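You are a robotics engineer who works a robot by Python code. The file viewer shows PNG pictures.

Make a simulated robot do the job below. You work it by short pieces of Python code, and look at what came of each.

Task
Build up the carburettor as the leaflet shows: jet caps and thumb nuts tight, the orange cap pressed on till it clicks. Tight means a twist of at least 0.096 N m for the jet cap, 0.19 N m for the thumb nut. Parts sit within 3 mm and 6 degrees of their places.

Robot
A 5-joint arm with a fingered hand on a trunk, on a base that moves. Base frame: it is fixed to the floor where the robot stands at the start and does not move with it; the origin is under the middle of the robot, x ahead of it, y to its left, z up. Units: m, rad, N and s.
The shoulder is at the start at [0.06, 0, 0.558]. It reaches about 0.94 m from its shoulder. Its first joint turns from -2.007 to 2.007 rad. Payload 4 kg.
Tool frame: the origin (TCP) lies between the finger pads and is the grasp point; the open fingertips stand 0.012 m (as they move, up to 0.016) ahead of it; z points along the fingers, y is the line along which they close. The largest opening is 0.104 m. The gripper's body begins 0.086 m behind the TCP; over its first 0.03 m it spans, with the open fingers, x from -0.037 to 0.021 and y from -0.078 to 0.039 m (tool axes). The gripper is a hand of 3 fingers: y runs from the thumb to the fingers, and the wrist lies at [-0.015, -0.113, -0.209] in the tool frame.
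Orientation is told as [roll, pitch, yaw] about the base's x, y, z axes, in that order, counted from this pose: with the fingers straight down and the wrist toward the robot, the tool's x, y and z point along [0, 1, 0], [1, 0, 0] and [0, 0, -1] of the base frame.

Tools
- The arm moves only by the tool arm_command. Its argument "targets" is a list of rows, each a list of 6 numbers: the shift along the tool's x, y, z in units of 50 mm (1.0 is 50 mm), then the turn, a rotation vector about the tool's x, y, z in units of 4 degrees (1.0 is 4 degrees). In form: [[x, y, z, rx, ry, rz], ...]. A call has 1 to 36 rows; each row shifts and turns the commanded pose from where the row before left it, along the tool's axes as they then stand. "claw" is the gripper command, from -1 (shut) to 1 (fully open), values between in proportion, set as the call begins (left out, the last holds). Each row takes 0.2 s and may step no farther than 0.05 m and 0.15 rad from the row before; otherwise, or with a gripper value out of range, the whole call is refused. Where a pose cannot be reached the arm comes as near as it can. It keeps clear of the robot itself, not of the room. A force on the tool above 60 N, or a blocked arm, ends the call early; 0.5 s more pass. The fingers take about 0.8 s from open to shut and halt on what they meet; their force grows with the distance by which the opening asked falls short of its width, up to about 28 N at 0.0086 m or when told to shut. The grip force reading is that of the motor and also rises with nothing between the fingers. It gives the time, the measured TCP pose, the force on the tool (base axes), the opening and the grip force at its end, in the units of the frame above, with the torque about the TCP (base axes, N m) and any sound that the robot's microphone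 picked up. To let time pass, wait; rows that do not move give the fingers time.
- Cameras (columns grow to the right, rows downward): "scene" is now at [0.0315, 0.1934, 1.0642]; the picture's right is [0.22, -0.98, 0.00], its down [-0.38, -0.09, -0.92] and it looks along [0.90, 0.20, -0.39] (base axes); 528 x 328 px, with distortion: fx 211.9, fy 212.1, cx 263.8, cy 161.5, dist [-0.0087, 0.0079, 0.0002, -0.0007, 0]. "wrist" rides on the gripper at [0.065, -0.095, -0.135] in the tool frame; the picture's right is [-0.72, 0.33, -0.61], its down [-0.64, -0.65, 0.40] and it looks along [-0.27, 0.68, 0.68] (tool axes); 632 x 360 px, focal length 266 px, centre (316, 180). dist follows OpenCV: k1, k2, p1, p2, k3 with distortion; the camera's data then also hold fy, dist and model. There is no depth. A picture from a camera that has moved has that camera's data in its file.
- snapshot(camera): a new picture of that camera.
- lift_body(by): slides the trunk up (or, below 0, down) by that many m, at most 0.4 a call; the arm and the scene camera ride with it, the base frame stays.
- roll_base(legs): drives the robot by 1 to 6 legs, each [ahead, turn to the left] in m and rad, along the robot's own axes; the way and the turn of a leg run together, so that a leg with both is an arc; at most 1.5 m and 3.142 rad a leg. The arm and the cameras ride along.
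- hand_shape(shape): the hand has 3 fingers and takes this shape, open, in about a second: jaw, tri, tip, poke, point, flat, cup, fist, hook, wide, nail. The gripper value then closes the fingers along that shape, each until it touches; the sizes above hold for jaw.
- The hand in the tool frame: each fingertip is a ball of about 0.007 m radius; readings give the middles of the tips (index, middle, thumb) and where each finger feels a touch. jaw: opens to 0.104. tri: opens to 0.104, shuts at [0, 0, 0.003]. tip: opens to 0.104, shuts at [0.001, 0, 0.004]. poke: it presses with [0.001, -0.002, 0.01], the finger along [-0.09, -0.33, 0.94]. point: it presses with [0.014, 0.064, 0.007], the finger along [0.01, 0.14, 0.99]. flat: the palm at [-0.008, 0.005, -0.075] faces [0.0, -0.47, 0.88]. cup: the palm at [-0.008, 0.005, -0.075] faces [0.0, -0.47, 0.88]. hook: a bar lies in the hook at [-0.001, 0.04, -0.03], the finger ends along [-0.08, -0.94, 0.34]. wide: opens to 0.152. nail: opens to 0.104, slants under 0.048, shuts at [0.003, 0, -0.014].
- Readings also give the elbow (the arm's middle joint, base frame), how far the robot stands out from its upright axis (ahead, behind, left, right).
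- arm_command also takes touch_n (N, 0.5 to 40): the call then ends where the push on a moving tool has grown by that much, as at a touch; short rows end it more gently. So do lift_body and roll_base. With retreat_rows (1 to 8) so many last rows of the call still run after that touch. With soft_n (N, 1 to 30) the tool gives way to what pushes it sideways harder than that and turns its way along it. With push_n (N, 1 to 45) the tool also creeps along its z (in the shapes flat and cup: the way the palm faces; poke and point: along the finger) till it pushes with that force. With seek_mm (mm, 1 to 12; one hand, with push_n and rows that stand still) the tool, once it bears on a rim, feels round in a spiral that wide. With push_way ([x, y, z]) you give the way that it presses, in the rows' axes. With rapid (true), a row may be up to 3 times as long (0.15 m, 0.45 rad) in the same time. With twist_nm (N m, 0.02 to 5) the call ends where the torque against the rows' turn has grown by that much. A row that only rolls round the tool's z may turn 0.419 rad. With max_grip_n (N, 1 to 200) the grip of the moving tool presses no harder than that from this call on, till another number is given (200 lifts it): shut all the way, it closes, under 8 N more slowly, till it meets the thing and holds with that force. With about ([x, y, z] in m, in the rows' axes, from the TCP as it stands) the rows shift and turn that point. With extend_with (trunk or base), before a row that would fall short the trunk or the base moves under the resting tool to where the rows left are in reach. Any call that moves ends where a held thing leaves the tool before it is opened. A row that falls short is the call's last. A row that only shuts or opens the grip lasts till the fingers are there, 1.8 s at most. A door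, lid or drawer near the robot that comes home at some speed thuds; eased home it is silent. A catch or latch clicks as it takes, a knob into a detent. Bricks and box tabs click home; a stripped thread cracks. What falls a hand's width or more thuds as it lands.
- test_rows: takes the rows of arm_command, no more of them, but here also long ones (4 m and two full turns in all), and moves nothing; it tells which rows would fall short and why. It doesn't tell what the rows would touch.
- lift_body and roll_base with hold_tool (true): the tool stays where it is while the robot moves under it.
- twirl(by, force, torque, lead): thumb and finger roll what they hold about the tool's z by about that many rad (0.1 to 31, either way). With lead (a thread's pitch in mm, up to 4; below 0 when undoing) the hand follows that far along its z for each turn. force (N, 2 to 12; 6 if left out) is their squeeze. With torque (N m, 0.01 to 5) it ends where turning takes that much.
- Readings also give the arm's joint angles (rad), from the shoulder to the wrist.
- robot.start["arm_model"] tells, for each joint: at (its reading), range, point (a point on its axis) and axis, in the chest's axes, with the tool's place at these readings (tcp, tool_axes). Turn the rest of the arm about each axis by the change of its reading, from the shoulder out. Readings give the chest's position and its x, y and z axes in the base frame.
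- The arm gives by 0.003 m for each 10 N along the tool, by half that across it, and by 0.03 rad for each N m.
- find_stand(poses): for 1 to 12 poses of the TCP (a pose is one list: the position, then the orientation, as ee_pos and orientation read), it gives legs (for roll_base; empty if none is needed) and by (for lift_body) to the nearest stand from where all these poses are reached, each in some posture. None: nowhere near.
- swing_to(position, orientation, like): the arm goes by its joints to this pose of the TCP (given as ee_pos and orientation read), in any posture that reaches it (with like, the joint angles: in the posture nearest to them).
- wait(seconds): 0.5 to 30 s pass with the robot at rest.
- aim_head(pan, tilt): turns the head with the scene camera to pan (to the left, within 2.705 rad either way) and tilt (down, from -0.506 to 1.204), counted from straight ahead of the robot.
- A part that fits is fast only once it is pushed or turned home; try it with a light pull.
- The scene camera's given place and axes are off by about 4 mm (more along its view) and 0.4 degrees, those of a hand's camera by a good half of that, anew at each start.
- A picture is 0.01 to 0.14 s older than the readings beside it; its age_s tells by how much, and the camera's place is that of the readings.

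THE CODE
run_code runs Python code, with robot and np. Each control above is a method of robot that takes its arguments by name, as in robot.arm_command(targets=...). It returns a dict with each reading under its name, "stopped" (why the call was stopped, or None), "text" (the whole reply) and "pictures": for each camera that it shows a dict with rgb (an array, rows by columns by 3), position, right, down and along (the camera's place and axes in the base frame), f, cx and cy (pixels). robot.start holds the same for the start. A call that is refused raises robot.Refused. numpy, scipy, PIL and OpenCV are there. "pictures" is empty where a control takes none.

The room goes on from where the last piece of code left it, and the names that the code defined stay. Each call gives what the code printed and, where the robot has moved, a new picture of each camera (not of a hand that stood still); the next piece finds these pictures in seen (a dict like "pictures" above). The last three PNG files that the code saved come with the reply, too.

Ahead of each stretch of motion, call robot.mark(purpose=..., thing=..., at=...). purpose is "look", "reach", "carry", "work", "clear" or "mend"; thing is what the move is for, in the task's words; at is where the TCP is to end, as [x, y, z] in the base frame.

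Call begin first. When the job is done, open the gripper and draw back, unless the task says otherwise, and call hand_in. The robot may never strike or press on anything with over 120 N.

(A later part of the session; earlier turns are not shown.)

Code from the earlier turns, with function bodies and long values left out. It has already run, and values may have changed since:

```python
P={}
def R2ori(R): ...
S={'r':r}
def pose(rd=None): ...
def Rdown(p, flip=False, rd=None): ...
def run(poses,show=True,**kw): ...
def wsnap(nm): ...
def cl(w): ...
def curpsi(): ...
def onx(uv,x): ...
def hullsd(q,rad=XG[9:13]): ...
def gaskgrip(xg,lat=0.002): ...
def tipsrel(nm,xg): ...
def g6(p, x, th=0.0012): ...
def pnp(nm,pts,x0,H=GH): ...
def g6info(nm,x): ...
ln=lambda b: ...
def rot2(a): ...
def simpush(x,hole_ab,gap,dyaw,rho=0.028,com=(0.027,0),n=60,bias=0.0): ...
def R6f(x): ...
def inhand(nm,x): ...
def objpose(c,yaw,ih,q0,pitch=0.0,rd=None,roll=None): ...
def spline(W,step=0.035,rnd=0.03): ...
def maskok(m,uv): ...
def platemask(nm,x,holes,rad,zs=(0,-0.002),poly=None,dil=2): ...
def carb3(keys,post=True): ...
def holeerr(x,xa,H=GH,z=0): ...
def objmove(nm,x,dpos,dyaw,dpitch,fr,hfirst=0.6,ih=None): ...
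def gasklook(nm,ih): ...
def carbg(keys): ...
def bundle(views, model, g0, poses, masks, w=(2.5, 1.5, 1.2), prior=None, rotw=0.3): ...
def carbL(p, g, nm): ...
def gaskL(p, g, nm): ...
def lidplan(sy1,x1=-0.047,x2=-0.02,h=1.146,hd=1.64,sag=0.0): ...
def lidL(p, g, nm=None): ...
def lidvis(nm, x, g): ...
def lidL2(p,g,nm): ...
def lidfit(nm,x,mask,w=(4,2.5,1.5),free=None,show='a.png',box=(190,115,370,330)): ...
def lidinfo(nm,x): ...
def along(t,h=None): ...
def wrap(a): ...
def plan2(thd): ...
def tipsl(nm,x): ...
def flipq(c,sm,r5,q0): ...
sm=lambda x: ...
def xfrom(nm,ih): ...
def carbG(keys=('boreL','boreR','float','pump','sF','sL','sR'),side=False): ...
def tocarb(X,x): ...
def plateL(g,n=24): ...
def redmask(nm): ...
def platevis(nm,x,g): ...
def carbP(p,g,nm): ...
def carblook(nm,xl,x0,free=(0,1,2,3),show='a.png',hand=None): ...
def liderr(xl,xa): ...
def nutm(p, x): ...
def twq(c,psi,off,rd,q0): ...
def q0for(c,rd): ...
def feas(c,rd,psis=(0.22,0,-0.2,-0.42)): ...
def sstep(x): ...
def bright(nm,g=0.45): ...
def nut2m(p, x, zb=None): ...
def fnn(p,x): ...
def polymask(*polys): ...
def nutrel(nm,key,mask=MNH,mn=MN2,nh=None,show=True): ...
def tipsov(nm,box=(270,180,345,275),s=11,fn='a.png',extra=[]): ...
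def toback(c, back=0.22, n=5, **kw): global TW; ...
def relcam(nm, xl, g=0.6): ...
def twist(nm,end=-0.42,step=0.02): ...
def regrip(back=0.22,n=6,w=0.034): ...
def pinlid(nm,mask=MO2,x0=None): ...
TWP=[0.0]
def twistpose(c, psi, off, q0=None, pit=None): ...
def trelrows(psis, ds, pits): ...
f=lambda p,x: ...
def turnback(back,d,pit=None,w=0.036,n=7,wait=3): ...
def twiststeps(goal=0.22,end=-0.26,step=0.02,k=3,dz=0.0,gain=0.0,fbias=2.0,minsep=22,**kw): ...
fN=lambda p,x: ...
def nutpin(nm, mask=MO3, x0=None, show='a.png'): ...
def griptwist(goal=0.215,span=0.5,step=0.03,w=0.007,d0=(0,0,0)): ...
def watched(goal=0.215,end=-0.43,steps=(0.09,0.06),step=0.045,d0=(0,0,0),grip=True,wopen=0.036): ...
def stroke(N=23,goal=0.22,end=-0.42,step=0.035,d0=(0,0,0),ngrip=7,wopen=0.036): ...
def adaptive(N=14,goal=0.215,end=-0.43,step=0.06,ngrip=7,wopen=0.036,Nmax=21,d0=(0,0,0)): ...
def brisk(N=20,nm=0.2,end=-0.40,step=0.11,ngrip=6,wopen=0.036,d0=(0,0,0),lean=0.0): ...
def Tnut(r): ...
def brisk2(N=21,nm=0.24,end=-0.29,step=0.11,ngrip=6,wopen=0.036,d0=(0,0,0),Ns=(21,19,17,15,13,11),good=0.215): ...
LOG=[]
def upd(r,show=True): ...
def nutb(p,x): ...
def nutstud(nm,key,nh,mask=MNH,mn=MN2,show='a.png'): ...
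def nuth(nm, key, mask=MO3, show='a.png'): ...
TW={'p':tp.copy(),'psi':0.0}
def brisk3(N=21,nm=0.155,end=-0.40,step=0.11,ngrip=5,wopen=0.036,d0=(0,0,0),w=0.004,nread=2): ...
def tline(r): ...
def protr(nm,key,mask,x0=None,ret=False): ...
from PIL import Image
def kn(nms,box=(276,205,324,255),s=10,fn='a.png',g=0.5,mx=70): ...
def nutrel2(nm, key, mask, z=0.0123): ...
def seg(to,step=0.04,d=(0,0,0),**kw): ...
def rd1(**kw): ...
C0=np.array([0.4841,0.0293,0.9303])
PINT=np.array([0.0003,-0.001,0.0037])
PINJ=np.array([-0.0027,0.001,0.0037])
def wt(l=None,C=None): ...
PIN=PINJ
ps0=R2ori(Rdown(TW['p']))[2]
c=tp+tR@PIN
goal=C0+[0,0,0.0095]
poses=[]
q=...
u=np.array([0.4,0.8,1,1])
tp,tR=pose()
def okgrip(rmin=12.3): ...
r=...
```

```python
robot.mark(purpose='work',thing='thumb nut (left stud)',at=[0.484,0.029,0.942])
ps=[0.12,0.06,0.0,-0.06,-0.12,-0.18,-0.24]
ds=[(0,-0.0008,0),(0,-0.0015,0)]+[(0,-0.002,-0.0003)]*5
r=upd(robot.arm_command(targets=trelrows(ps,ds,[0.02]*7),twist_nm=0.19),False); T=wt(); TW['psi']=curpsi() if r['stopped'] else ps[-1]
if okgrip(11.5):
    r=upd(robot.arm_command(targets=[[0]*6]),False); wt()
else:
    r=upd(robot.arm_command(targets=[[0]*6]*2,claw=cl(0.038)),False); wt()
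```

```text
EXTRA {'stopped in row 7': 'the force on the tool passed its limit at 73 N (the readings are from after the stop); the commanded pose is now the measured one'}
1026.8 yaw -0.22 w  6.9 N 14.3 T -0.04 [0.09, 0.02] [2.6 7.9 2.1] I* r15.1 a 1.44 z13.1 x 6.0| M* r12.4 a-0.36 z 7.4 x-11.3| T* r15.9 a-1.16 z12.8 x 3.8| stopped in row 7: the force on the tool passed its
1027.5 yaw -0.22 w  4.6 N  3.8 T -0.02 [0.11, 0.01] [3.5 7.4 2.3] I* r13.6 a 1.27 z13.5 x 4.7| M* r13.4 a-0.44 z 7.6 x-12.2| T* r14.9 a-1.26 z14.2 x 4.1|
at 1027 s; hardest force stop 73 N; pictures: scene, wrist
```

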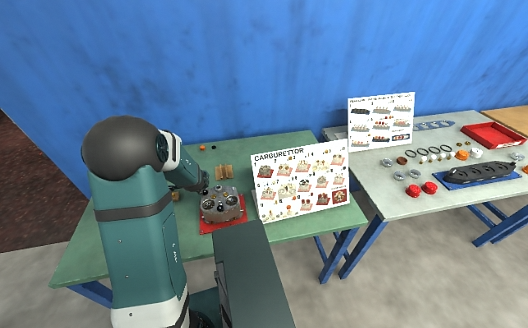

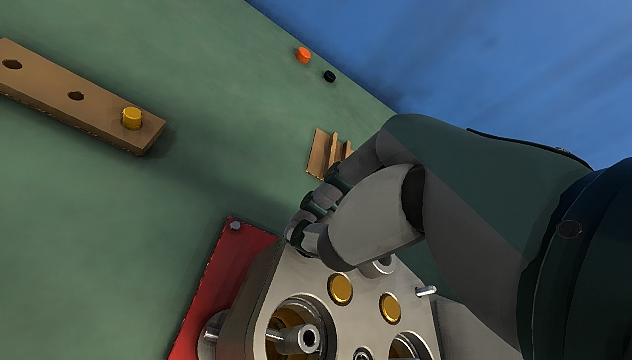

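```python
robot.mark(purpose='mend',thing='thumb nut (left stud)',at=[0.484,0.035,0.962])
print(S['r']['ee_pos'],S['r']['orientation'])
ds=[(0,0.001,0.004),(0,0.001,0.009),(0,0.001,0.013),(0,0.001,0.014)]
r=upd(robot.arm_command(targets=trelrows([TW['psi']]*4,ds,[TWP[0]]*4),claw=cl(0.038)),False); wt()
wsnap('c9'); kn(['c9'],box=(240,170,360,295),s=7,mx=200,g=0.7)
seenT=set()
for k,p in P.items():
    l=p.get('rd')
    if l and l.get('touch') and l['time'] not in seenT and l['grip_force']>1:
        seenT.add(l['time']); t=np.array(l['fingertips'])*1000
        print(k,l['time'],l['shape'],'w %.1f N %.1f'%(l['gripper_width']*1000,l['grip_force']),t[0],t[2],[None if v is None else (np.array(v)*1000).round(1).tolist() for v in l['touch']],l['wrist_torque'],l['force'])
```

```text
N 10.1 [ 0.9 10.2  4.3] [  0.3 -14.4   2.9] [[1.1, 5.2, 3.4], None, [1.0, -7.5, 3.0]] [0.01, -0.01, 0.0] [0.5, -0.2, -0.6]
bB7 257.6 tip w 9.4 N 4.9 [ 0.9 10.2  4.3] [  0.1 -15.3   2.7] [[0.8, 5.0, 4.4], None, [0.7, -8.7, 2.3]] [0.0, 0.01, -0.01] [-0.6, 0.0, 0.3]
bA2 265.3 tip w 11.5 N 10.0 [1.8 9.1 3.9] [ -0.7 -14.7   2.2] [[1.5, 3.9, 3.8], None, [-1.2, -10.1, 2.3]] [0.02, -0.01, 0.0] [0.0, -0.8, -0.2]
bA4 269.8 tip w 11.0 N 9.5 [1.8 9.1 3.9] [  0.6 -15.    3.2] [[0.5, 5.4, 4.0], None, [0.4, -9.0, 3.8]] [0.01, -0.01, 0.01] [-0.7, -0.2, -0.1]
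bA5 272.4 tip w 10.9 N 10.5 [1.8 9.1 3.9] [  0.6 -15.    3.2] [[0.7, 5.7, 4.0], None, [0.8, -9.5, 2.9]] [0.01, -0.02, 0.01] [0.1, 0.2, 1.5]
bA7 283.6 tip w 13.1 N 5.1 [ 1.7 11.2  2.9] [  0.1 -13.8   3.1] [[0.9, 6.4, 3.1], None, [-0.6, -7.7, 2.4]] [-0.04, -0.01, -0.03] [-0.9, 0.3, 0.0]
bA8 285.4 tip w 10.3 N 4.7 [ 0.9 10.2  4.1] [ -0.9 -14.    3.6] [[0.1, 5.7, 3.8], None, [0.1, -8.3, 3.4]] [0.0, 0.0, 0.0] [-0.7, -1.1, 0.7]
pA2 304.7 tip w 0.1 N 6.9 [0.9 8.7 5.2] [ 0.  -7.8  2.7] [[0.5, 2.9, 3.9], None, [1.3, -3.1, 4.0]] [0.0, -0.02, -0.01] [-0.3, 0.3, 0.3]
pA3 306.0 tip w 0.1 N 3.0 [0.9 8.7 5.2] [ 0.  -8.8  3.7] [[-0.2, 3.7, 6.0], None, [0.6, -2.9, 4.3]] [-0.01, 0.0, -0.03] [-0.4, 0.1, -0.3]
pA4 309.7 tip w 0.1 N 4.6 [0.9 8.7 5.2] [ 2.  -8.4  3.4] [[1.9, 3.3, 4.6], None, [2.2, -2.6, 3.5]] [-0.01, -0.03, 0.04] [0.6, -0.5, -0.2]
pA5 312.1 tip w 0.1 N 4.5 [1.5 6.7 4.9] [ 1.4 -8.8  4.3] [[2.0, 2.5, 4.3], None, [2.1, -2.2, 3.7]] [0.0, 0.01, 0.01] [-1.0, 0.1, 0.6]
fA2 320.4 tip w 1.4 N 6.6 [1.2 5.9 4.1] [  0.  -11.3   2.7] [[1.9, 1.0, 3.4], None, [1.7, -5.1, 3.4]] [-0.01, 0.0, -0.01] [0.8, 0.1, -1.1]
fA3 321.6 tip w 0.1 N 6.8 [1.2 5.9 4.1] [  0.  -11.3   2.7] [[2.7, 0.9, 4.1], None, [2.2, -4.4, 3.0]] [0.01, 0.02, -0.01] [-0.2, 0.5, -0.2]
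fA4 324.3 tip w 1.3 N 2.7 [1.2 5.9 4.1] [  0.6 -10.2   2.9] [[2.9, 1.2, 4.8], None, [2.0, -3.9, 3.1]] [0.03, 0.01, 0.01] [-1.1, 0.5, -0.7]
fA5 327.1 tip w 0.3 N 3.5 [2.2 5.6 4. ] [ 0.  -8.2  3.5] [[3.5, 1.2, 4.8], None, [3.4, -3.7, 3.2]] [0.04, 0.02, 0.0] [-0.3, 0.0, -0.1]
sB3 352.2 tip w 8.3 N 2.1 [ 0.9 10.9  4.8] [  0.1 -14.9   3.2] [[2.0, 8.8, 8.3], None, [-0.4, -7.9, 4.5]] [0.02, -0.03, 0.02] [1.1, 0.2, 2.9]
sB4 353.7 tip w 8.4 N 2.5 [1.4 9.9 3.3] [  0.1 -14.9   3.2] [[1.0, 3.8, 3.8], None, [-0.1, -8.5, 4.2]] [-0.03, 0.0, 0.02] [-0.3, 0.7, -0.2]
back 356.4 tip w 8.4 N 1.5 [1.4 9.9 3.3] [  0.1 -14.9   3.2] [[0.9, 3.6, 3.7], None, [0.1, -8.8, 3.8]] [0.03, 0.02, -0.02] [-0.5, 1.0, 0.2]
sC0 364.6 tip w 8.4 N 2.4 [0.8 9.2 2.6] [  0.1 -14.9   3.2] [[1.4, 4.0, 3.7], None, [0.7, -9.7, 3.6]] [-0.04, -0.03, 0.0] [0.4, -0.2, 0.1]
sC1 366.3 tip w 8.4 N 2.4 [0.8 9.2 2.6] [  0.1 -14.9   3.2] [[1.1, 4.2, 3.6], None, [0.6, -9.1, 3.3]] [0.0, -0.01, 0.03] [0.2, 0.2, -0.4]
sC2 367.6 tip w 8.4 N 2.1 [0.8 9.2 2.6] [  0.1 -14.9   3.2] [[1.6, 3.6, 3.8], None, [0.2, -8.4, 4.0]] [0.02, -0.03, -0.01] [-0.4, -0.3, 0.3]
sC3 369.8 tip w 8.4 N 2.1 [0.8 9.2 2.6] [  0.6 -15.3   2.8] [[0.6, 3.9, 4.0], None, [1.4, -9.9, 4.3]] [0.03, 0.04, 0.01] [0.3, 0.3, 1.1]
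gA3 383.8 jaw w 32.9 N 4.9 [ 5.1 17.9  2.2] [  1.2 -18.2   0.9] [[9.0, 25.3, -19.0], None, [-0.9, -21.7, -18.1]] [0.01, -0.03, 0.01] [-0.6, 0.9, 0.0]
gA4 385.6 jaw w 7.5 N 5.6 [5.2 8.9 3.2] [ -0.2 -12.1   2. ] [[12.7, 12.9, -11.3], None, [-0.8, -12.7, -12.7]] [-0.02, 0.03, -0.04] [0.3, 0.7, 0.5]
gA9 397.9 jaw w 87.5 N 4.3 [ 5.8 50.8  4.6] [ -0.3 -50.6   3.5] [None, [-9.0, 41.9, 1.2], [0.6, -43.7, 1.0]] [-0.02, 0.04, -0.02] [-1.0, -0.4, 0.8]
gB0 399.3 jaw w 85.9 N 6.8 [ 6.6 51.5  4.7] [  0.  -49.3   3.4] [[4.9, 43.5, -1.1], [-9.6, 41.6, -2.5], [0.3, -44.2, 0.9]] [0.0, 0.0, 0.01] [0.3, -0.2, -0.6]
gB2 404.9 jaw w 83.6 N 3.7 [ 6.3 48.4  4.1] [  0.4 -49.6   2.6] [[4.8, 43.5, 4.9], [-9.8, 41.2, 3.8], [-0.4, -44.9, 1.1]] [0.01, -0.05, 0.01] [0.3, 0.0, 0.1]
gC0 408.2 jaw w 82.7 N 3.9 [ 6.3 48.4  4.1] [ -1.3 -52.1   2.9] [[4.9, 42.6, 3.2], [-10.2, 41.4, 4.2], [-0.1, -45.5, 0.4]] [0.0, -0.01, 0.06] [-0.9, -0.7, -0.7]
gC1 409.3 jaw w 82.7 N 3.6 [ 6.3 48.4  4.1] [ -1.3 -52.1   2.9] [[4.9, 43.3, 3.7], [-9.7, 40.8, 4.4], [-0.6, -44.8, 0.5]] [0.03, 0.02, 0.02] [0.0, -0.3, -0.2]
gC2 410.6 jaw w 82.6 N 4.0 [ 6.3 48.4  4.1] [ -1.3 -52.1   2.9] [[5.2, 41.6, 3.9], [-10.1, 41.7, 4.2], [0.2, -45.5, 1.5]] [0.01, 0.0, 0.0] [-0.9, -0.4, -0.2]
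gC3 412.4 jaw w 82.6 N 3.2 [ 6.3 48.4  4.1] [ -1.3 -52.1   2.9] [[5.1, 41.7, 3.9], [-10.4, 40.9, 4.2], [0.0, -44.5, 1.0]] [0.02, 0.04, 0.01] [0.4, 0.3, -0.4]
lA2 436.7 jaw w 14.3 N 27.3 [ 1.9 11.3  4.2] [  0.1 -16.7   2.7] [[2.1, 9.9, 2.7], [-10.9, 10.8, 3.7], [-1.3, -13.5, 3.4]] [0.0, 0.1, 0.03] [-1.0, -0.2, -3.9]
lA3 438.7 jaw w 10.6 N 27.9 [6.4 5.8 2.5] [ -1.5 -16.6   2. ] [[2.3, 5.9, 8.3], [-10.1, 12.8, 4.8], [-3.3, -12.0, 3.3]] [0.06, -0.06, -0.05] [0.0, 0.7, -2.8]
lB3 451.7 tip w 81.9 N 13.2 [ 0.8 47.9  4. ] [  0.  -48.9   2.4] [[-0.3, 43.7, 2.8], None, [-0.1, -43.5, 1.9]] [0.0, 0.04, 0.05] [0.6, 0.5, 0.0]
lB4 452.8 tip w 81.9 N 13.5 [ 0.8 47.9  4. ] [  0.  -48.9   2.4] [[-0.6, 44.0, 3.1], None, [-0.3, -43.6, 2.0]] [-0.01, 0.09, 0.0] [0.7, 1.0, -4.3]
lB5 454.3 tip w 81.9 N 13.1 [ 0.8 47.9  4. ] [  0.  -48.9   2.4] [[0.1, 43.4, 3.7], None, [-0.2, -44.2, 1.8]] [-0.03, 0.11, -0.01] [-0.2, -0.5, -4.1]
lC0 461.0 tip w 80.0 N 12.6 [ 0.8 47.9  4. ] [  0.  -47.    2.7] [[0.4, 44.3, 3.3], None, [0.0, -42.6, 2.6]] [0.0, -0.02, 0.0] [0.1, -0.6, -3.6]
lC1 462.8 tip w 80.0 N 13.0 [ 0.8 47.9  4. ] [  0.  -47.    2.7] [[-0.5, 43.3, 3.2], None, [-0.3, -43.0, 2.5]] [0.0, -0.1, 0.02] [-0.2, 0.2, -3.9]
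lC2 464.4 tip w 80.0 N 13.3 [ 0.8 47.9  4. ] [  0.  -47.    2.7] [[0.9, 44.5, 4.3], None, [-0.1, -43.2, 1.7]] [0.01, -0.09, 0.05] [0.3, 0.6, -4.5]
lC3 467.5 tip w 80.0 N 13.1 [ 0.8 47.9  4. ] [ -0.4 -48.8   3.3] [[-0.1, 43.8, 3.7], None, [0.1, -44.1, 2.3]] [-0.02, -0.04, 0.0] [0.0, 0.4, -3.8]
nA2 482.9 tip w 19.1 N 4.8 [-0.1 15.6  3.9] [  0.9 -17.7   3. ] [[0.0, 12.1, 5.1], None, [0.7, -12.6, 2.8]] [0.0, 0.01, -0.02] [0.1, -0.4, 0.3]
nA3 486.2 tip w 19.1 N 5.0 [-0.1 15.6  3.9] [ -0.2 -17.3   2.5] [[1.4, 12.1, 3.8], None, [0.3, -11.3, 3.7]] [-0.02, -0.01, 0.03] [-0.7, 0.8, -0.6]
nA4 488.8 tip w 19.2 N 4.8 [-0.1 16.2  3.7] [ -0.2 -17.3   2.5] [[0.8, 12.6, 3.8], None, [0.7, -12.6, 2.7]] [-0.03, -0.02, 0.03] [-0.1, -0.9, -0.9]
nA5 490.2 tip w 18.8 N 5.2 [-0.1 16.2  3.7] [ -0.2 -17.3   2.5] [[0.8, 12.1, 3.9], None, [1.1, -10.6, 2.4]] [-0.04, -0.03, -0.02] [1.1, -0.3, -1.6]
nA6 493.9 tip w 18.8 N 4.9 [-0.1 16.2  3.7] [ -0.2 -17.3   2.5] [[0.8, 12.2, 4.1], None, [1.2, -11.1, 3.2]] [0.0, 0.02, 0.01] [1.5, -2.0, -0.4]
nA7 495.5 tip w 19.2 N 5.2 [-0.1 16.2  3.7] [  0.  -17.2   2.1] [[0.7, 13.0, 4.1], None, [0.0, -11.0, 2.7]] [-0.04, -0.05, -0.02] [1.4, -3.1, 3.4]
nA10 595.5 tip w 13.9 N 28.0 [-0.1 12.7  4.7] [  1.1 -18.6   3. ] [[0.3, 9.4, 4.1], None, [2.0, -13.9, 2.9]] [-0.04, 0.0, 0.17] [-3.1, -0.1, -0.3]
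nA15 634.9 tip w 12.9 N 27.5 [ 1.3 11.4  2.4] [ -2.9 -12.5   1.9] [[0.6, 11.0, 3.0], None, [-1.8, -11.7, 2.5]] [-0.02, -0.03, -0.04] [-2.0, -8.6, 0.6]
nB2 838.9 tip w 18.2 N 5.3 [ 0.1 18.3  3.3] [ -0.4 -15.7   3.8] [[-0.2, 13.0, 3.3], None, [0.9, -11.9, 5.4]] [0.02, 0.03, 0.0] [0.2, 0.3, 2.4]
nB3 842.2 tip w 18.2 N 4.8 [ 0.1 18.3  3.3] [ -0.4 -15.7   3.8] [[-0.5, 13.1, 3.8], None, [0.1, -10.1, 2.6]] [0.01, 0.03, -0.02] [-0.3, -0.9, 0.1]
nB4 847.0 tip w 18.3 N 4.9 [ 0.1 18.3  3.3] [ -0.4 -15.7   3.8] [[-0.6, 12.7, 3.6], None, [0.5, -9.7, 3.1]] [0.0, 0.02, 0.0] [-0.2, 0.4, -0.5]
nB5 854.0 tip w 19.1 N 5.3 [ 0.1 18.3  3.3] [ -0.4 -15.7   3.8] [[-0.2, 13.0, 5.1], None, [0.8, -9.7, 2.7]] [-0.02, -0.05, -0.01] [0.1, -0.9, 0.8]
c4 1012.4 tip w 14.5 N 13.5 [ 0.4 13.8  3.8] [ -0.8 -15.5   3. ] [[-0.3, 11.1, 2.9], None, [-0.2, -13.0, 3.3]] [-0.01, -0.03, 0.03] [-1.6, -1.5, -0.2]
c5 1016.2 tip w 10.0 N 5.1 [2.2 6.  1.3] [ 8.6 -6.5  1.2] [[-0.1, 4.4, 6.4], None, [2.7, -7.4, 10.3]] [0.13, 0.0, -0.04] [-2.7, 7.8, -3.9]
c8 1023.3 jaw w 11.0 N 10.1 [ 6.2 11.1  5.2] [  1.2 -14.7   2.5] [[5.9, 10.6, 5.0], [-10.5, 9.7, 4.1], [-0.1, -11.4, 3.2]] [0.05, -0.05, -0.01] [4.6, 2.5, 0.5]
at 1029 s; pictures: scene, wrist, a.png
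```

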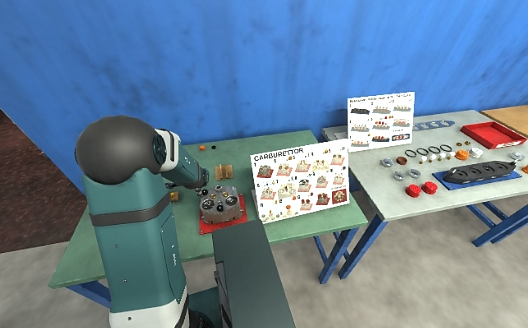

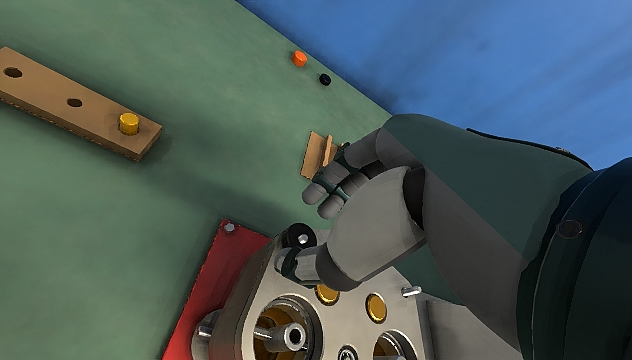

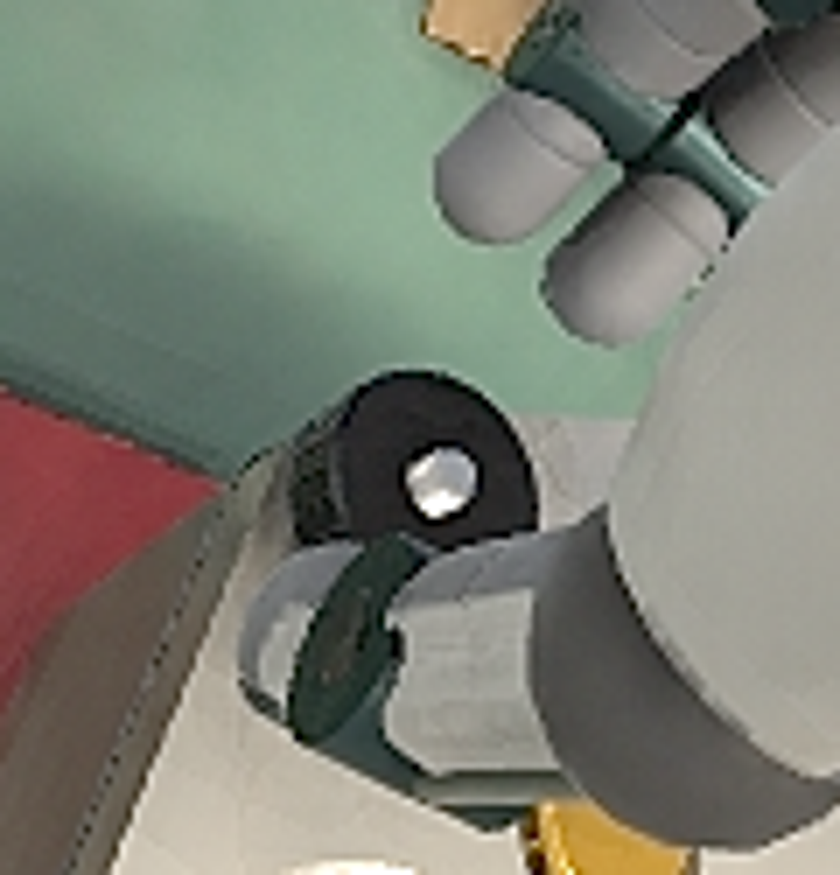

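```python
seenT=set()
for k,p in P.items():
    l=p.get('rd')
    if l and l.get('touch') and l['time'] not in seenT and l['grip_force']>1 and l['time']<258:
        seenT.add(l['time']); t=np.array(l['fingertips'])*1000
        print(k,l['time'],l['shape'],'w %.1f N %.1f'%(l['gripper_width']*1000,l['grip_force']),t[0],t[2],[None if v is None else (np.array(v)*1000).round(1).tolist() for v in l['touch']],l['wrist_torque'],l['force'])
print([ (k,P[k]['rd']['time']) for k in P if k.startswith('nA') and k[-1] not in 'bL'])
print(LOG[-1]['ee_pos'],LOG[-3]['ee_pos'],LOG[-3]['text'])
```

```text
rA2 30.8 jaw w 40.5 N 11.8 [ 6.2 24.7  4. ] [ -0.3 -30.4   2.9] [[4.5, 19.7, 4.4], [-10.2, 19.4, 4.7], [-1.0, -25.1, 3.5]] [0.03, 0.01, -0.04] [-1.0, 1.1, 0.6]
rA3 34.3 jaw w 39.7 N 12.3 [ 6.7 23.7  3.9] [ -0.3 -30.4   2.9] [[4.4, 20.4, 4.0], [-9.4, 20.0, 3.6], [-1.6, -26.2, 2.2]] [-0.01, -0.01, -0.01] [-0.9, -0.2, -1.4]
rA4 35.4 jaw w 39.7 N 11.9 [ 6.7 23.7  3.9] [ -0.3 -30.4   2.9] [[5.3, 20.2, 4.1], [-10.0, 20.4, 4.1], [-0.7, -25.8, 3.2]] [-0.01, 0.0, -0.04] [0.1, -0.6, 0.1]
rA5 37.1 jaw w 39.7 N 11.9 [ 5.9 24.9  4. ] [  1.  -31.    3.5] [[4.6, 19.9, 3.5], [-10.1, 19.4, 4.1], [0.1, -25.8, 3.3]] [-0.01, 0.02, 0.0] [0.6, 0.3, -1.2]
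rA6 38.9 jaw w 39.4 N 12.0 [ 4.8 24.8  3.9] [  1.  -31.    3.5] [[4.1, 21.0, 4.4], [-9.8, 20.7, 3.8], [0.1, -25.9, 2.8]] [-0.04, 0.03, 0.01] [2.5, 2.6, 2.3]
rA7 40.7 jaw w 39.0 N 12.1 [ 5.6 24.4  3.7] [  1.  -31.    3.5] [[4.4, 20.2, 4.1], [-10.0, 19.5, 3.5], [0.8, -26.7, 3.3]] [-0.01, 0.0, -0.06] [0.2, 3.9, 3.0]
rA8 42.8 jaw w 38.9 N 12.0 [ 5.6 24.4  3.7] [  0.3 -31.4   2.3] [[5.3, 22.3, 7.3], [-9.0, 19.9, 4.4], [-2.0, -27.5, 3.9]] [0.04, -0.1, 0.0] [0.4, -1.1, 3.6]
rB1 51.2 jaw w 41.7 N 11.3 [ 6.4 26.1  4.9] [ -0.3 -32.4   3.2] [[4.5, 20.6, 4.4], [-9.5, 19.8, 3.4], [0.4, -25.8, 3.2]] [-0.01, 0.03, -0.02] [-0.1, 0.2, -0.4]
rB2 54.9 jaw w 39.4 N 11.9 [ 6.4 26.1  4.9] [ -0.1 -29.4   3.3] [[4.7, 22.0, 3.7], [-8.8, 20.3, 4.0], [0.4, -24.9, 3.5]] [-0.02, -0.02, -0.02] [-0.8, -0.1, -1.1]
rB3 56.8 jaw w 38.0 N 11.9 [ 7.1 24.8  4.1] [ -0.1 -31.1   3.2] [[4.8, 21.3, 3.7], [-10.2, 19.9, 3.2], [0.3, -26.2, 2.3]] [0.0, 0.0, -0.01] [-0.4, 1.0, -1.4]
tA2 65.4 tip w 3.5 N 8.0 [0.7 7.6 3.8] [  0.5 -11.1   3.4] [[1.5, 4.0, 5.0], None, [1.2, -4.8, 3.0]] [0.0, 0.02, 0.0] [0.7, 0.8, 0.9]
tA3 66.6 tip w 2.1 N 7.5 [0.9 7.3 4.1] [  0.5 -11.1   3.4] [[1.8, 3.1, 4.2], None, [1.3, -6.5, 3.0]] [0.01, -0.02, 0.02] [-0.4, 1.3, -0.4]
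tA4 69.3 tip w 2.1 N 7.7 [0.9 7.3 4.1] [  0.5 -11.1   3.4] [[2.3, 2.6, 4.4], None, [1.5, -6.4, 2.8]] [0.0, 0.02, 0.04] [0.0, 0.0, -0.9]
tA5 71.6 tip w 2.1 N 7.4 [0.9 7.3 4.1] [  0.5 -11.1   3.4] [[1.8, 3.2, 4.1], None, [1.3, -6.1, 3.4]] [-0.01, -0.01, 0.02] [0.2, 1.1, -0.2]
tB2 79.2 tip w 4.6 N 8.0 [1.2 8.  3.9] [ -0.5 -10.8   2.6] [[1.8, 3.0, 4.3], None, [1.1, -6.4, 3.5]] [0.0, -0.02, 0.0] [0.8, -0.6, 0.0]
tB3 80.4 tip w 5.0 N 8.0 [1.2 8.  3.9] [ -0.5 -10.8   2.6] [[2.1, 3.1, 4.4], None, [0.4, -6.5, 2.5]] [-0.02, 0.0, 0.02] [-0.2, -0.4, 0.0]
tB4 83.4 tip w 4.6 N 3.7 [0.7 8.2 3.8] [  0.5 -11.2   3.1] [[2.2, 4.1, 3.9], None, [2.0, -5.5, 2.8]] [-0.07, 0.01, -0.03] [-0.6, -0.2, -0.1]
tB5 85.8 tip w 4.5 N 3.7 [1.1 8.3 3.7] [  0.5 -11.3   3.4] [[2.3, 3.7, 3.9], None, [1.1, -6.2, 3.6]] [0.0, 0.01, 0.0] [0.4, 0.6, -0.5]
kA2 97.2 tip w 8.1 N 8.3 [ 0.6 12.9  4. ] [ -0.3 -16.9   3.2] [[1.1, 9.1, 6.3], None, [0.6, -11.1, 3.0]] [-0.01, -0.04, -0.01] [0.5, 1.0, 0.3]
kA3 99.3 tip w 12.2 N 10.2 [ 2.  12.7  3.9] [  0.6 -14.3   2.8] [[1.3, 8.3, 2.3], None, [0.8, -10.5, 1.2]] [-0.02, 0.0, 0.02] [0.5, 0.0, -0.4]
kA4 103.4 tip w 12.3 N 9.8 [ 2.  12.7  3.9] [  0.6 -14.3   2.8] [[0.6, 8.3, 3.4], None, [0.8, -9.9, 1.9]] [-0.01, -0.03, -0.02] [-0.7, -0.5, -0.7]
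kA5 105.8 tip w 12.5 N 9.7 [ 0.7 11.4  3.9] [  1.2 -15.5   2.6] [[0.3, 6.7, 3.9], None, [0.4, -10.9, 2.0]] [0.0, -0.03, 0.01] [0.5, 0.6, 1.2]
kA7 157.6 tip w 13.3 N 10.5 [ 0.8 12.6  4.6] [ -1.3 -16.    3.8] [[1.5, 10.3, 6.2], None, [1.2, -11.6, 3.2]] [0.05, -0.03, 0.0] [-0.5, -1.2, 4.8]
kA8 161.4 tip w 14.5 N 28.1 [ 0.7 11.3  4.3] [  0.1 -16.6   3.1] [[0.6, 6.8, 4.2], None, [0.2, -11.4, 3.5]] [-0.02, 0.02, 0.01] [1.3, -0.4, 0.4]
kA9 167.6 tip w 11.2 N 27.9 [ 0.7 11.3  4.3] [ -2.5 -14.9   1.5] [[0.6, 7.8, 4.6], None, [-0.4, -9.9, 2.2]] [-0.02, -0.03, 0.13] [-0.8, -4.4, -0.7]
kB2 180.2 tip w 12.9 N 9.7 [ 1.3 10.1  4.1] [ -0.4 -17.6   3.3] [[0.3, 7.8, 2.4], None, [0.0, -11.9, 3.1]] [-0.03, 0.0, 0.01] [0.1, 0.6, 0.2]
kB3 182.3 tip w 12.9 N 9.2 [ 1.3 10.1  4.1] [ -0.4 -17.6   3.3] [[0.7, 7.1, 2.7], None, [-0.7, -10.5, 3.3]] [-0.01, 0.0, -0.03] [0.9, 0.3, -0.8]
kB4 185.8 tip w 12.1 N 10.0 [ 1.3 10.1  4.1] [  0.  -15.9   3. ] [[0.3, 7.6, 3.5], None, [1.8, -10.2, 0.9]] [-0.03, 0.04, -0.01] [0.5, 0.2, 0.8]
kB5 188.0 tip w 12.2 N 10.1 [ 1.5 11.9  4.1] [  1.1 -15.7   3. ] [[1.4, 8.1, 3.2], None, [0.7, -10.5, 3.1]] [0.0, 0.01, -0.03] [0.3, 1.3, -1.0]
kB7 239.6 tip w 10.4 N 27.9 [-0.2 11.   3.5] [  0.2 -15.    2. ] [[0.8, 7.9, 4.4], None, [1.4, -10.7, 1.3]] [-0.03, 0.01, 0.18] [-2.7, -6.2, 0.1]
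bB2 246.9 tip w 9.0 N 9.9 [0.5 8.3 4.2] [  0.7 -14.2   2.5] [[-0.1, 5.0, 3.8], None, [1.0, -8.6, 3.4]] [0.01, 0.0, -0.02] [0.4, -0.1, 0.2]
bB3 248.1 tip w 8.5 N 9.9 [0.5 8.3 4.2] [  0.7 -14.2   2.5] [[-0.1, 4.9, 3.6], None, [1.3, -8.7, 3.9]] [-0.02, 0.0, 0.04] [-0.2, 0.1, -0.2]
bB4 250.9 tip w 8.5 N 9.9 [0.5 8.3 4.2] [  0.7 -14.2   2.5] [[0.7, 5.4, 3.4], None, [1.3, -8.8, 3.1]] [0.03, 0.0, 0.01] [0.3, -1.1, -0.1]
bB5 252.7 tip w 8.4 N 9.9 [ 0.9 10.2  4.3] [  0.3 -14.4   2.9] [[1.3, 5.0, 4.1], None, [2.1, -8.0, 2.3]] [0.0, -0.02, 0.03] [0.1, 0.4, -0.5]
bB6 254.3 tip w 8.4 N 10.1 [ 0.9 10.2  4.3] [  0.3 -14.4   2.9] [[1.1, 5.2, 3.4], None, [1.0, -7.5, 3.0]] [0.01, -0.01, 0.0] [0.5, -0.2, -0.6]
bB7 257.6 tip w 9.4 N 4.9 [ 0.9 10.2  4.3] [  0.1 -15.3   2.7] [[0.8, 5.0, 4.4], None, [0.7, -8.7, 2.3]] [0.0, 0.01, -0.01] [-0.6, 0.0, 0.3]
[('nA0', 477.9), ('nA1', 479.3), ('nA2', 482.9), ('nA3', 486.2), ('nA4', 488.8), ('nA5', 490.2), ('nA6', 493.9), ('nA7', 495.5), ('nA8', 580.0), ('nA9', 581.4), ('nA10', 595.5), ('nA11', 600.5), ('nA12', 607.9), ('nA13', 628.5), ('nA14', 629.2), ('nA15', 634.9), ('nA16', 659.1), ('nA17', 660.5), ('nA18', 661.8), ('nA19', 675.7), ('nA20', 681.1), ('nA21', 701.3), ('nA22', 705.8), ('nA23', 719.4), ('nA24', 741.9), ('nA25', 769.8), ('nA26', 779.1), ('nA27', 783.4), ('nA28', 799.3), ('nA29', 815.2)]
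[0.4848, 0.0356, 0.9578] [0.4851, 0.0383, 0.9438] time: 1026.8
ee_pos: [0.4851, 0.0383, 0.9438]
orientation: [0.1, -0.023, -0.223]
force: [2.6, 7.9, 2.1]
wrist_torque: [0.09, 0.02, -0.02]
gripper_width: 0.0069
grip_force: 14.3
shape: jaw
fingertips: [[0.006, -0.0004, 0.001], [-0.0113, 0.0132, 0.0053], [0.0038, -0.0084, 0.0009]]
touch: [[0.0037, 0.001, 0.007], [-0.0099, 0.0118, 0.0048], [-0.0002, -0.009, 0.0085]]
joint angles: [1.721, 0.435, 0.0, 2.19, 0.0, -0.159, 0.162]
elbow: [0.1571, 0.0481, 1.4383]
joints allow a turn about the tool's z of: [0.0, 0.0]
trunk travel left (down, up): [-0.659, 0.331]
robot x, y, heading: [-0.0175, 0.006, 1.624]
stands out: [0.286, 0.286, 0.326, 0.551]
chest position: [-0.0164, 0.0049, 1.1459]
chest axes: [[-0.0549, 0.9985, -0.001], [-0.9985, -0.0549, 0.0002], [0.0001, 0.001, 1.0]]
head pan, tilt: [-1.85, 0.75]
stops so far: 3, the hardest at 85 N
stopped in row 7: the force on the tool passed its limit at 73 N (the readings are from after the stop); the commanded pose is now the measured one
at 1029 s; pictures: none, as the robot has not moved
```

```python
def kn2(nms,box=(272,195,332,262),s=8,fn='a.png',g=0.6,mx=170,cols=3):
    ims=[]
    for nm in nms:
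        I=np.clip(P[nm]['rgb'].astype(float)/mx,0,1)**g*255
        ims.append(np.array(Image.fromarray(I.astype(np.uint8)).crop(box).resize(((box[2]-box[0])*s,(box[3]-box[1])*s),Image.LANCZOS)))
    while len(ims)%cols: ims.append(ims[0]*0)
    Image.fromarray(np.vstack([np.hstack(ims[i:i+cols]) for i in range(0,len(ims),cols)])).save(fn)
kn2(['nA9','nA10','nA11','nA14','nA15','nA16'],s=7)
for k in ['nA8','nA9','nA10','nA11','nA12','nA13','nA14','nA15','nA16','nA17','nA18','nA19','nA20','nA21','nA22','nA23','nA24','nA25','nA26','nA27','nA28','nA29']:
    l=P[k]['rd']; print(k,l['time'],l['shape'],l['ee_pos'],l['orientation'],l['gripper_width'],l['force'])
```

```text
nA8 580.0 tip [0.4007, -0.038, 0.9433] [-0.033, -0.018, -0.229] 0.0389 [-0.8, -0.3, -0.3]
nA9 581.4 tip [0.3913, -0.026, 0.9421] [-0.155, 0.002, -0.029] 0.0367 [0.6, 0.6, -0.9]
nA10 595.5 tip [0.3921, -0.028, 0.9431] [0.3, -0.004, -0.667] 0.0139 [-3.1, -0.1, -0.3]
nA11 600.5 tip [0.391, -0.0293, 0.941] [0.301, -0.002, -0.672] 0.0326 [-0.3, -0.4, -0.2]
nA12 607.9 tip [0.3908, -0.0255, 0.9445] [-0.151, 0.004, -0.036] 0.0323 [-0.2, 0.3, 0.3]
nA13 628.5 tip [0.3922, -0.0269, 0.9426] [-0.108, -0.05, -0.107] 0.0353 [-0.6, 0.1, 0.4]
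nA14 629.2 tip [0.3923, -0.0254, 0.9408] [-0.105, -0.052, -0.108] 0.0353 [0.2, 0.0, -0.3]
nA15 634.9 tip [0.3913, -0.0278, 0.9407] [-0.102, -0.05, -0.111] 0.0129 [-2.0, -8.6, 0.6]
nA16 659.1 tip [0.4026, -0.0272, 0.9541] [-0.101, -0.048, -0.113] 0.0389 [21.9, 2.7, 23.0]
nA17 660.5 tip [0.3927, -0.0256, 0.9666] [-0.1, -0.032, -0.112] 0.0375 [0.4, 0.3, -0.2]
nA18 661.8 tip [0.393, -0.0245, 0.9437] [-0.1, -0.031, -0.11] 0.0369 [0.8, -0.3, 0.3]
nA19 675.7 jaw [0.3877, -0.0227, 0.9676] [-0.117, -0.042, -0.089] 0.0955 [-0.1, 0.6, 0.1]
nA20 681.1 jaw [0.3924, -0.0226, 0.9426] [-0.115, -0.042, -0.087] 0.0367 [-0.7, -0.8, 0.9]
nA21 701.3 tip [0.3928, -0.024, 0.9568] [-0.372, -0.027, 0.238] 0.0316 [0.3, -0.4, -0.2]
nA22 705.8 tip [0.3928, -0.0247, 0.9424] [-0.37, -0.028, 0.236] 0.0372 [0.4, -0.7, -0.5]
nA23 719.4 tip [0.3934, -0.0247, 0.9413] [-0.007, -0.027, -0.243] 0.0371 [-0.3, -0.3, 0.4]
nA24 741.9 tip [0.393, -0.028, 0.9432] [-0.178, -0.004, 0.0] 0.0361 [-0.1, 0.9, -0.5]
nA25 769.8 tip [0.3948, -0.0224, 0.9417] [0.308, -0.013, -0.654] 0.0363 [-0.1, 0.2, 0.3]
nA26 779.1 tip [0.3865, -0.0285, 0.9427] [-0.225, 0.001, 0.056] 0.0357 [0.6, -0.5, 0.4]
nA27 783.4 tip [0.393, -0.0255, 0.9422] [-0.216, -0.001, 0.055] 0.0357 [-1.0, 0.0, -0.2]
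nA28 799.3 tip [0.3928, -0.0251, 0.9403] [-0.217, 0.009, 0.059] 0.038 [0.1, 0.0, 0.8]
nA29 815.2 tip [0.3928, -0.0263, 0.9435] [-0.215, 0.004, 0.054] 0.0336 [0.7, 0.4, 1.0]
at 1029 s; pictures: a.png
```

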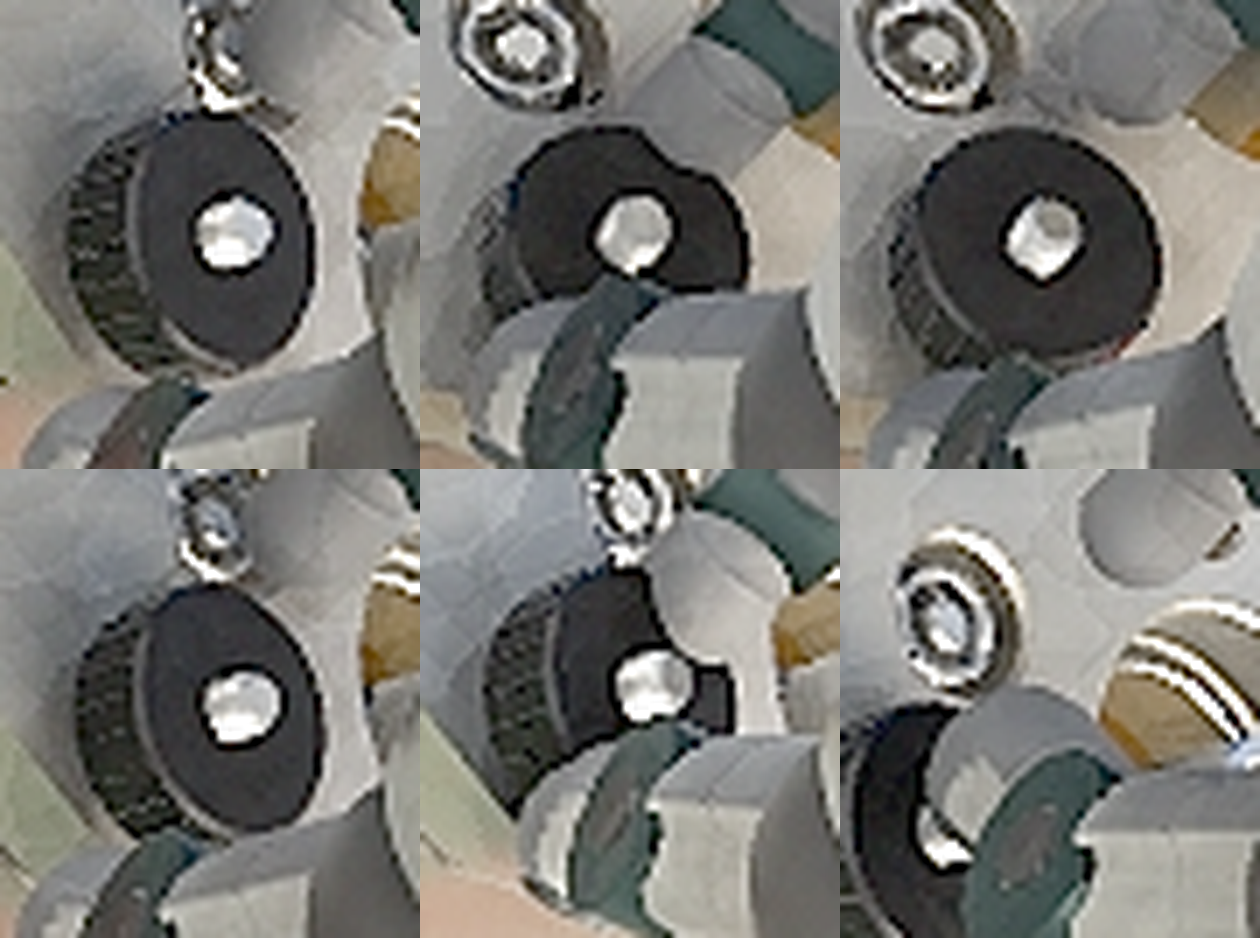

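```python
robot.mark(purpose='reach',thing='thumb nut (left stud)',at=[0.485,0.030,0.943])
upd(robot.hand_shape(shape='tip'),False); PIN=PINT
def goto_pinch(goal,psi,pit=0.0,us=(0.3,0.7,1,1,1,1,1,1),vs=(0,0,0.05,0.3,0.6,0.85,0.97,1),**kw):
    ps0=R2ori(Rdown(TW['p']))[2]; tp,tR=pose(); c=tp+tR@PIN; cur=curpsi(); poses=[]; q=None; goal=np.array(goal)
    for u,v in zip(us,vs):
        cc=np.r_[c[:2]+(goal[:2]-c[:2])*u,c[2]+(goal[2]-c[2])*v]
        pa,pb,q,e=twistpose(cc,ps0+cur+(psi-cur)*u,PIN,q,TWP[0]+(pit-TWP[0])*u); assert e<1e-4; poses.append((pa,pb))
    r=run(poses,show=False,**kw); TW['psi']=psi; TWP[0]=pit; tp,tR=pose(); print('pinch-goal',(tp+tR@PIN-goal)*1000); return r
r=goto_pinch(C0+[-0.001,-0.0004,0.0085],0.18,claw=cl(0.038),touch_n=4); wt()
```

```text
pinch-goal [-0.1831  2.1826  0.5897]
1032.4 yaw  0.07 w 35.6 N  0.2 T  0.01 [0.01, 0.01] [-0.1 -0.3 -0.6] I  r26.3 a 0.14 z 7.9 x 0.3| T  r27.6 a 0.03 z10.2 x-0.6|
at 1032 s; pictures: scene, wrist
```

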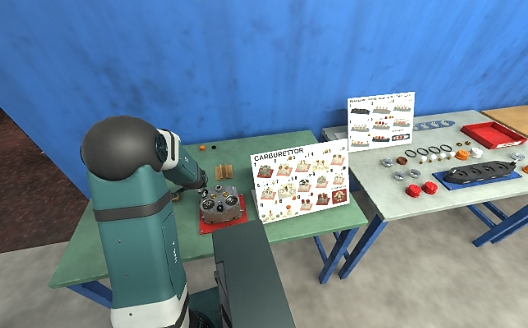

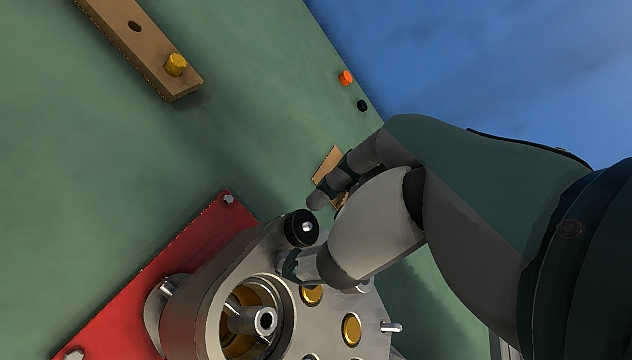

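```python
robot.mark(purpose='work',thing='thumb nut (left stud)',at=[0.484,0.029,0.942])
def wt2(l=None):
    T=wt(l); l=l or S['r']; t=np.array(l['fingertips']); tc=l.get('touch')
    if tc: print('        touch-centre',[None if v is None else ((np.array(v)-t[k])*1000).round(1).tolist() for k,v in enumerate(tc)], 'pinch',((pose(l)[0]+pose(l)[1]@PIN-C0)*1000).round(1))
    return T
def st(dpsi,d=(0,0,0),n=2,**kw):
    p0=TW['psi']; ps=[p0+dpsi*(i+1)/n for i in range(n)]
    r=upd(robot.arm_command(targets=trelrows(ps,[np.array(d)*(i+1)/n for i in range(n)],[TWP[0]]*n),**kw),False)
    TW['psi']=curpsi() if r['stopped'] else ps[-1]; return wt2()
d0=(0.0007,-0.0018,-0.0003)
r=upd(robot.arm_command(targets=trelrows([TW['psi']]*8,[d0]*8,[0]*8),claw=cl(0.008),max_grip_n=7),False); wt2()
for i in range(4):
    st(-0.07)
    if np.abs(S['r']['force']).max()>9: break
```

```text
1034.5 yaw  0.07 w  7.7 N  3.1 T -0.02 [-0.02, -0.04] [ 0.1 -4.4  1.7] I* r13.0 a-0.15 z 8.5 x-0.1| T* r14.4 a 0.39 z 9.6 x-1.8| 
        touch-centre [[1.1, -1.4, -0.1], None, [1.1, 2.2, 0.4]] pinch [-0.8 -2.5  8.5]
1035.4 yaw  0.00 w  9.3 N  2.7 T -0.01 [-0.05, -0.05] [ 0.3 -2.6 -0.2] I* r13.8 a-0.25 z 8.2 x-0.8| T* r15.3 a 0.32 z 9.2 x-2.2| 
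        touch-centre [[1.6, -1.4, 0.0], None, [1.1, 3.6, -0.2]] pinch [-0.8 -2.4  8.5]
1036.3 yaw -0.06 w  8.2 N  4.6 T  0.02 [-0.05, -0.05] [ 0.1 -4.6  0.2] I* r12.7 a-0.23 z 8.8 x 0.5| T* r13.7 a 0.46 z 9.2 x-4.3| 
        touch-centre [[0.4, -2.0, 0.6], None, [2.7, 1.4, -0.5]] pinch [-0.5 -2.2  8.4]
1037.2 yaw -0.13 w  7.4 N  1.1 T  0.10 [-0.05, 0.0] [-0.3 -3.6  0.1] I* r12.9 a-0.30 z 9.0 x 0.4| T* r13.6 a 0.40 z 9.2 x-4.3| 
        touch-centre [[1.1, -1.8, 1.2], None, [1.1, 1.7, -0.1]] pinch [-0.5 -2.2  8.6]
1038.1 yaw -0.21 w  6.0 N  1.0 T  0.07 [-0.06, 0.02] [-1.4 -2.8  1.4] I* r12.5 a-0.26 z 7.6 x 1.3| T* r14.8 a 0.19 z 9.4 x-3.6| 
        touch-centre [[-0.3, -1.7, -0.7], None, [1.8, 2.0, 1.7]] pinch [-0.8 -1.6  8.7]
at 1038 s; pictures: scene, wrist
```

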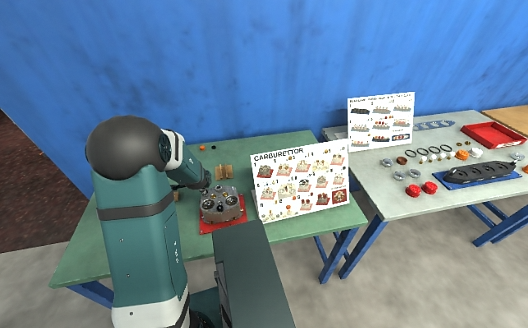

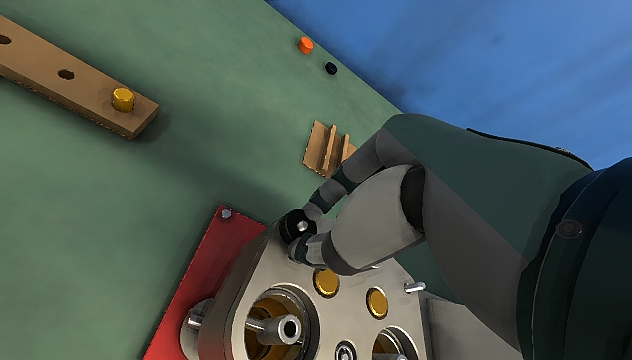

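```python
wsnap('c10'); kn2(['c10'],box=(262,190,345,280),s=11,cols=1); print(S['r']['text'])
```

```text
time: 1038.1
ee_pos: [0.4842, 0.0269, 0.9427]
orientation: [0.071, 0.0, -0.206]
force: [-1.4, -2.8, 1.4]
wrist_torque: [-0.06, 0.02, 0.07]
gripper_width: 0.006
grip_force: 1.0
shape: tip
fingertips: [[0.0013, 0.0119, 0.0049], [-0.0091, -0.004, -0.0508], [-0.0036, -0.0142, 0.0028]]
touch: [[0.001, 0.0102, 0.0042], -, [-0.0018, -0.0122, 0.0045]]
joint angles: [1.738, 0.44, 0.0, 2.169, 0.0, -0.117, 0.117]
elbow: [0.1582, 0.0436, 1.4357]
joints allow a turn about the tool's z of: [0.0, 0.0]
trunk travel left (down, up): [-0.659, 0.331]
robot x, y, heading: [-0.0176, 0.0063, 1.625]
stands out: [0.286, 0.286, 0.326, 0.543]
chest position: [-0.0179, 0.0054, 1.1455]
chest axes: [[-0.0562, 0.9984, 0.0004], [-0.9984, -0.0562, -0.0001], [-0.0001, -0.0004, 1.0]]
head pan, tilt: [-1.85, 0.75]
stops so far: 3, the hardest at 85 N
at 1038 s; pictures: a.png
```

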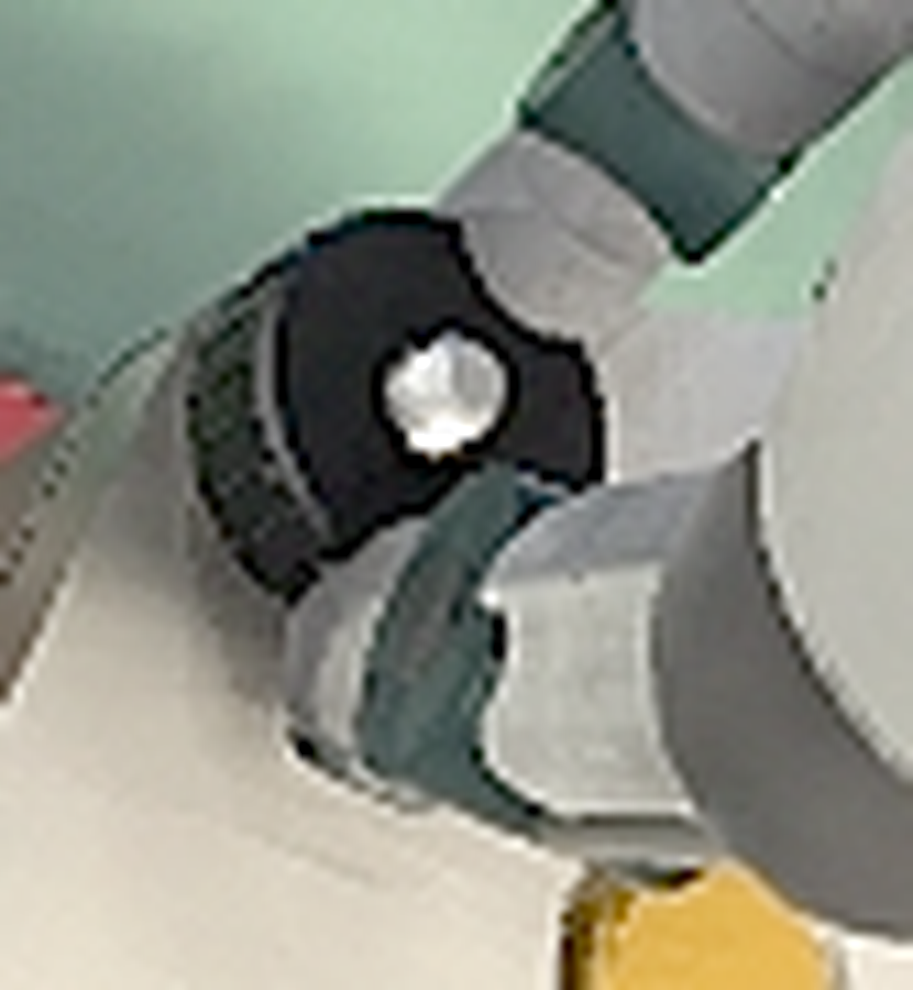

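```python
H=[]
for i in range(5):
    H.append(st(-0.07))
    if np.abs(S['r']['force']).max()>12 or np.mean(H[-2:])>0.23: break
print(TW['psi'])
```

```text
1039.2 yaw -0.28 w  7.6 N  2.8 T  0.01 [-0.07, 0.19] [0.  0.7 1.2] I* r13.4 a-0.30 z 7.8 x 0.9| T* r14.9 a-0.11 z 7.4 x-1.3| 
        touch-centre [[0.0, -2.8, 0.1], None, [0.8, 2.8, -0.7]] pinch [-0.8 -0.8  8.7]
1040.1 yaw -0.34 w  4.6 N  1.0 T  0.09 [0.02, 0.04] [-0.5  4.1  4. ] I  r13.4 a-0.22 z 8.5 x 0.9| T  r14.8 a-0.30 z 7.8 x-1.3| 
1041.0 yaw -0.42 w  5.9 N  0.8 T  0.02 [0.05, -0.05] [-1.5 -0.8 -0.1] I* r12.4 a-0.73 z 7.3 x-0.1| T* r15.7 a-0.10 z 7.2 x-1.3| 
        touch-centre [[1.7, -1.5, -0.6], None, [1.3, 2.8, -0.7]] pinch [-2.2 -3.1  8.7]
1042.0 yaw -0.48 w  3.8 N  0.8 T  0.06 [0.1, 0.07] [-1.5 -2.4 -0.1] I* r12.8 a-0.66 z 8.3 x 0.9| T* r14.8 a-0.11 z 8.5 x-2.1| 
        touch-centre [[0.3, -2.1, -0.2], None, [1.8, 2.4, 0.3]] pinch [-1.7 -2.7  9.2]
1042.8 yaw -0.56 w  3.8 N  0.7 T -0.04 [0.0, -0.01] [-0.5 -2.6  0.7] I* r12.6 a-0.68 z 9.4 x 0.9| T* r14.3 a-0.16 z 9.5 x-2.9| 
        touch-centre [[0.3, -2.1, 0.0], None, [1.7, 1.6, 0.5]] pinch [-1.6 -2.  10.4]
-0.45000000000000007
at 1043 s; pictures: scene, wrist
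```

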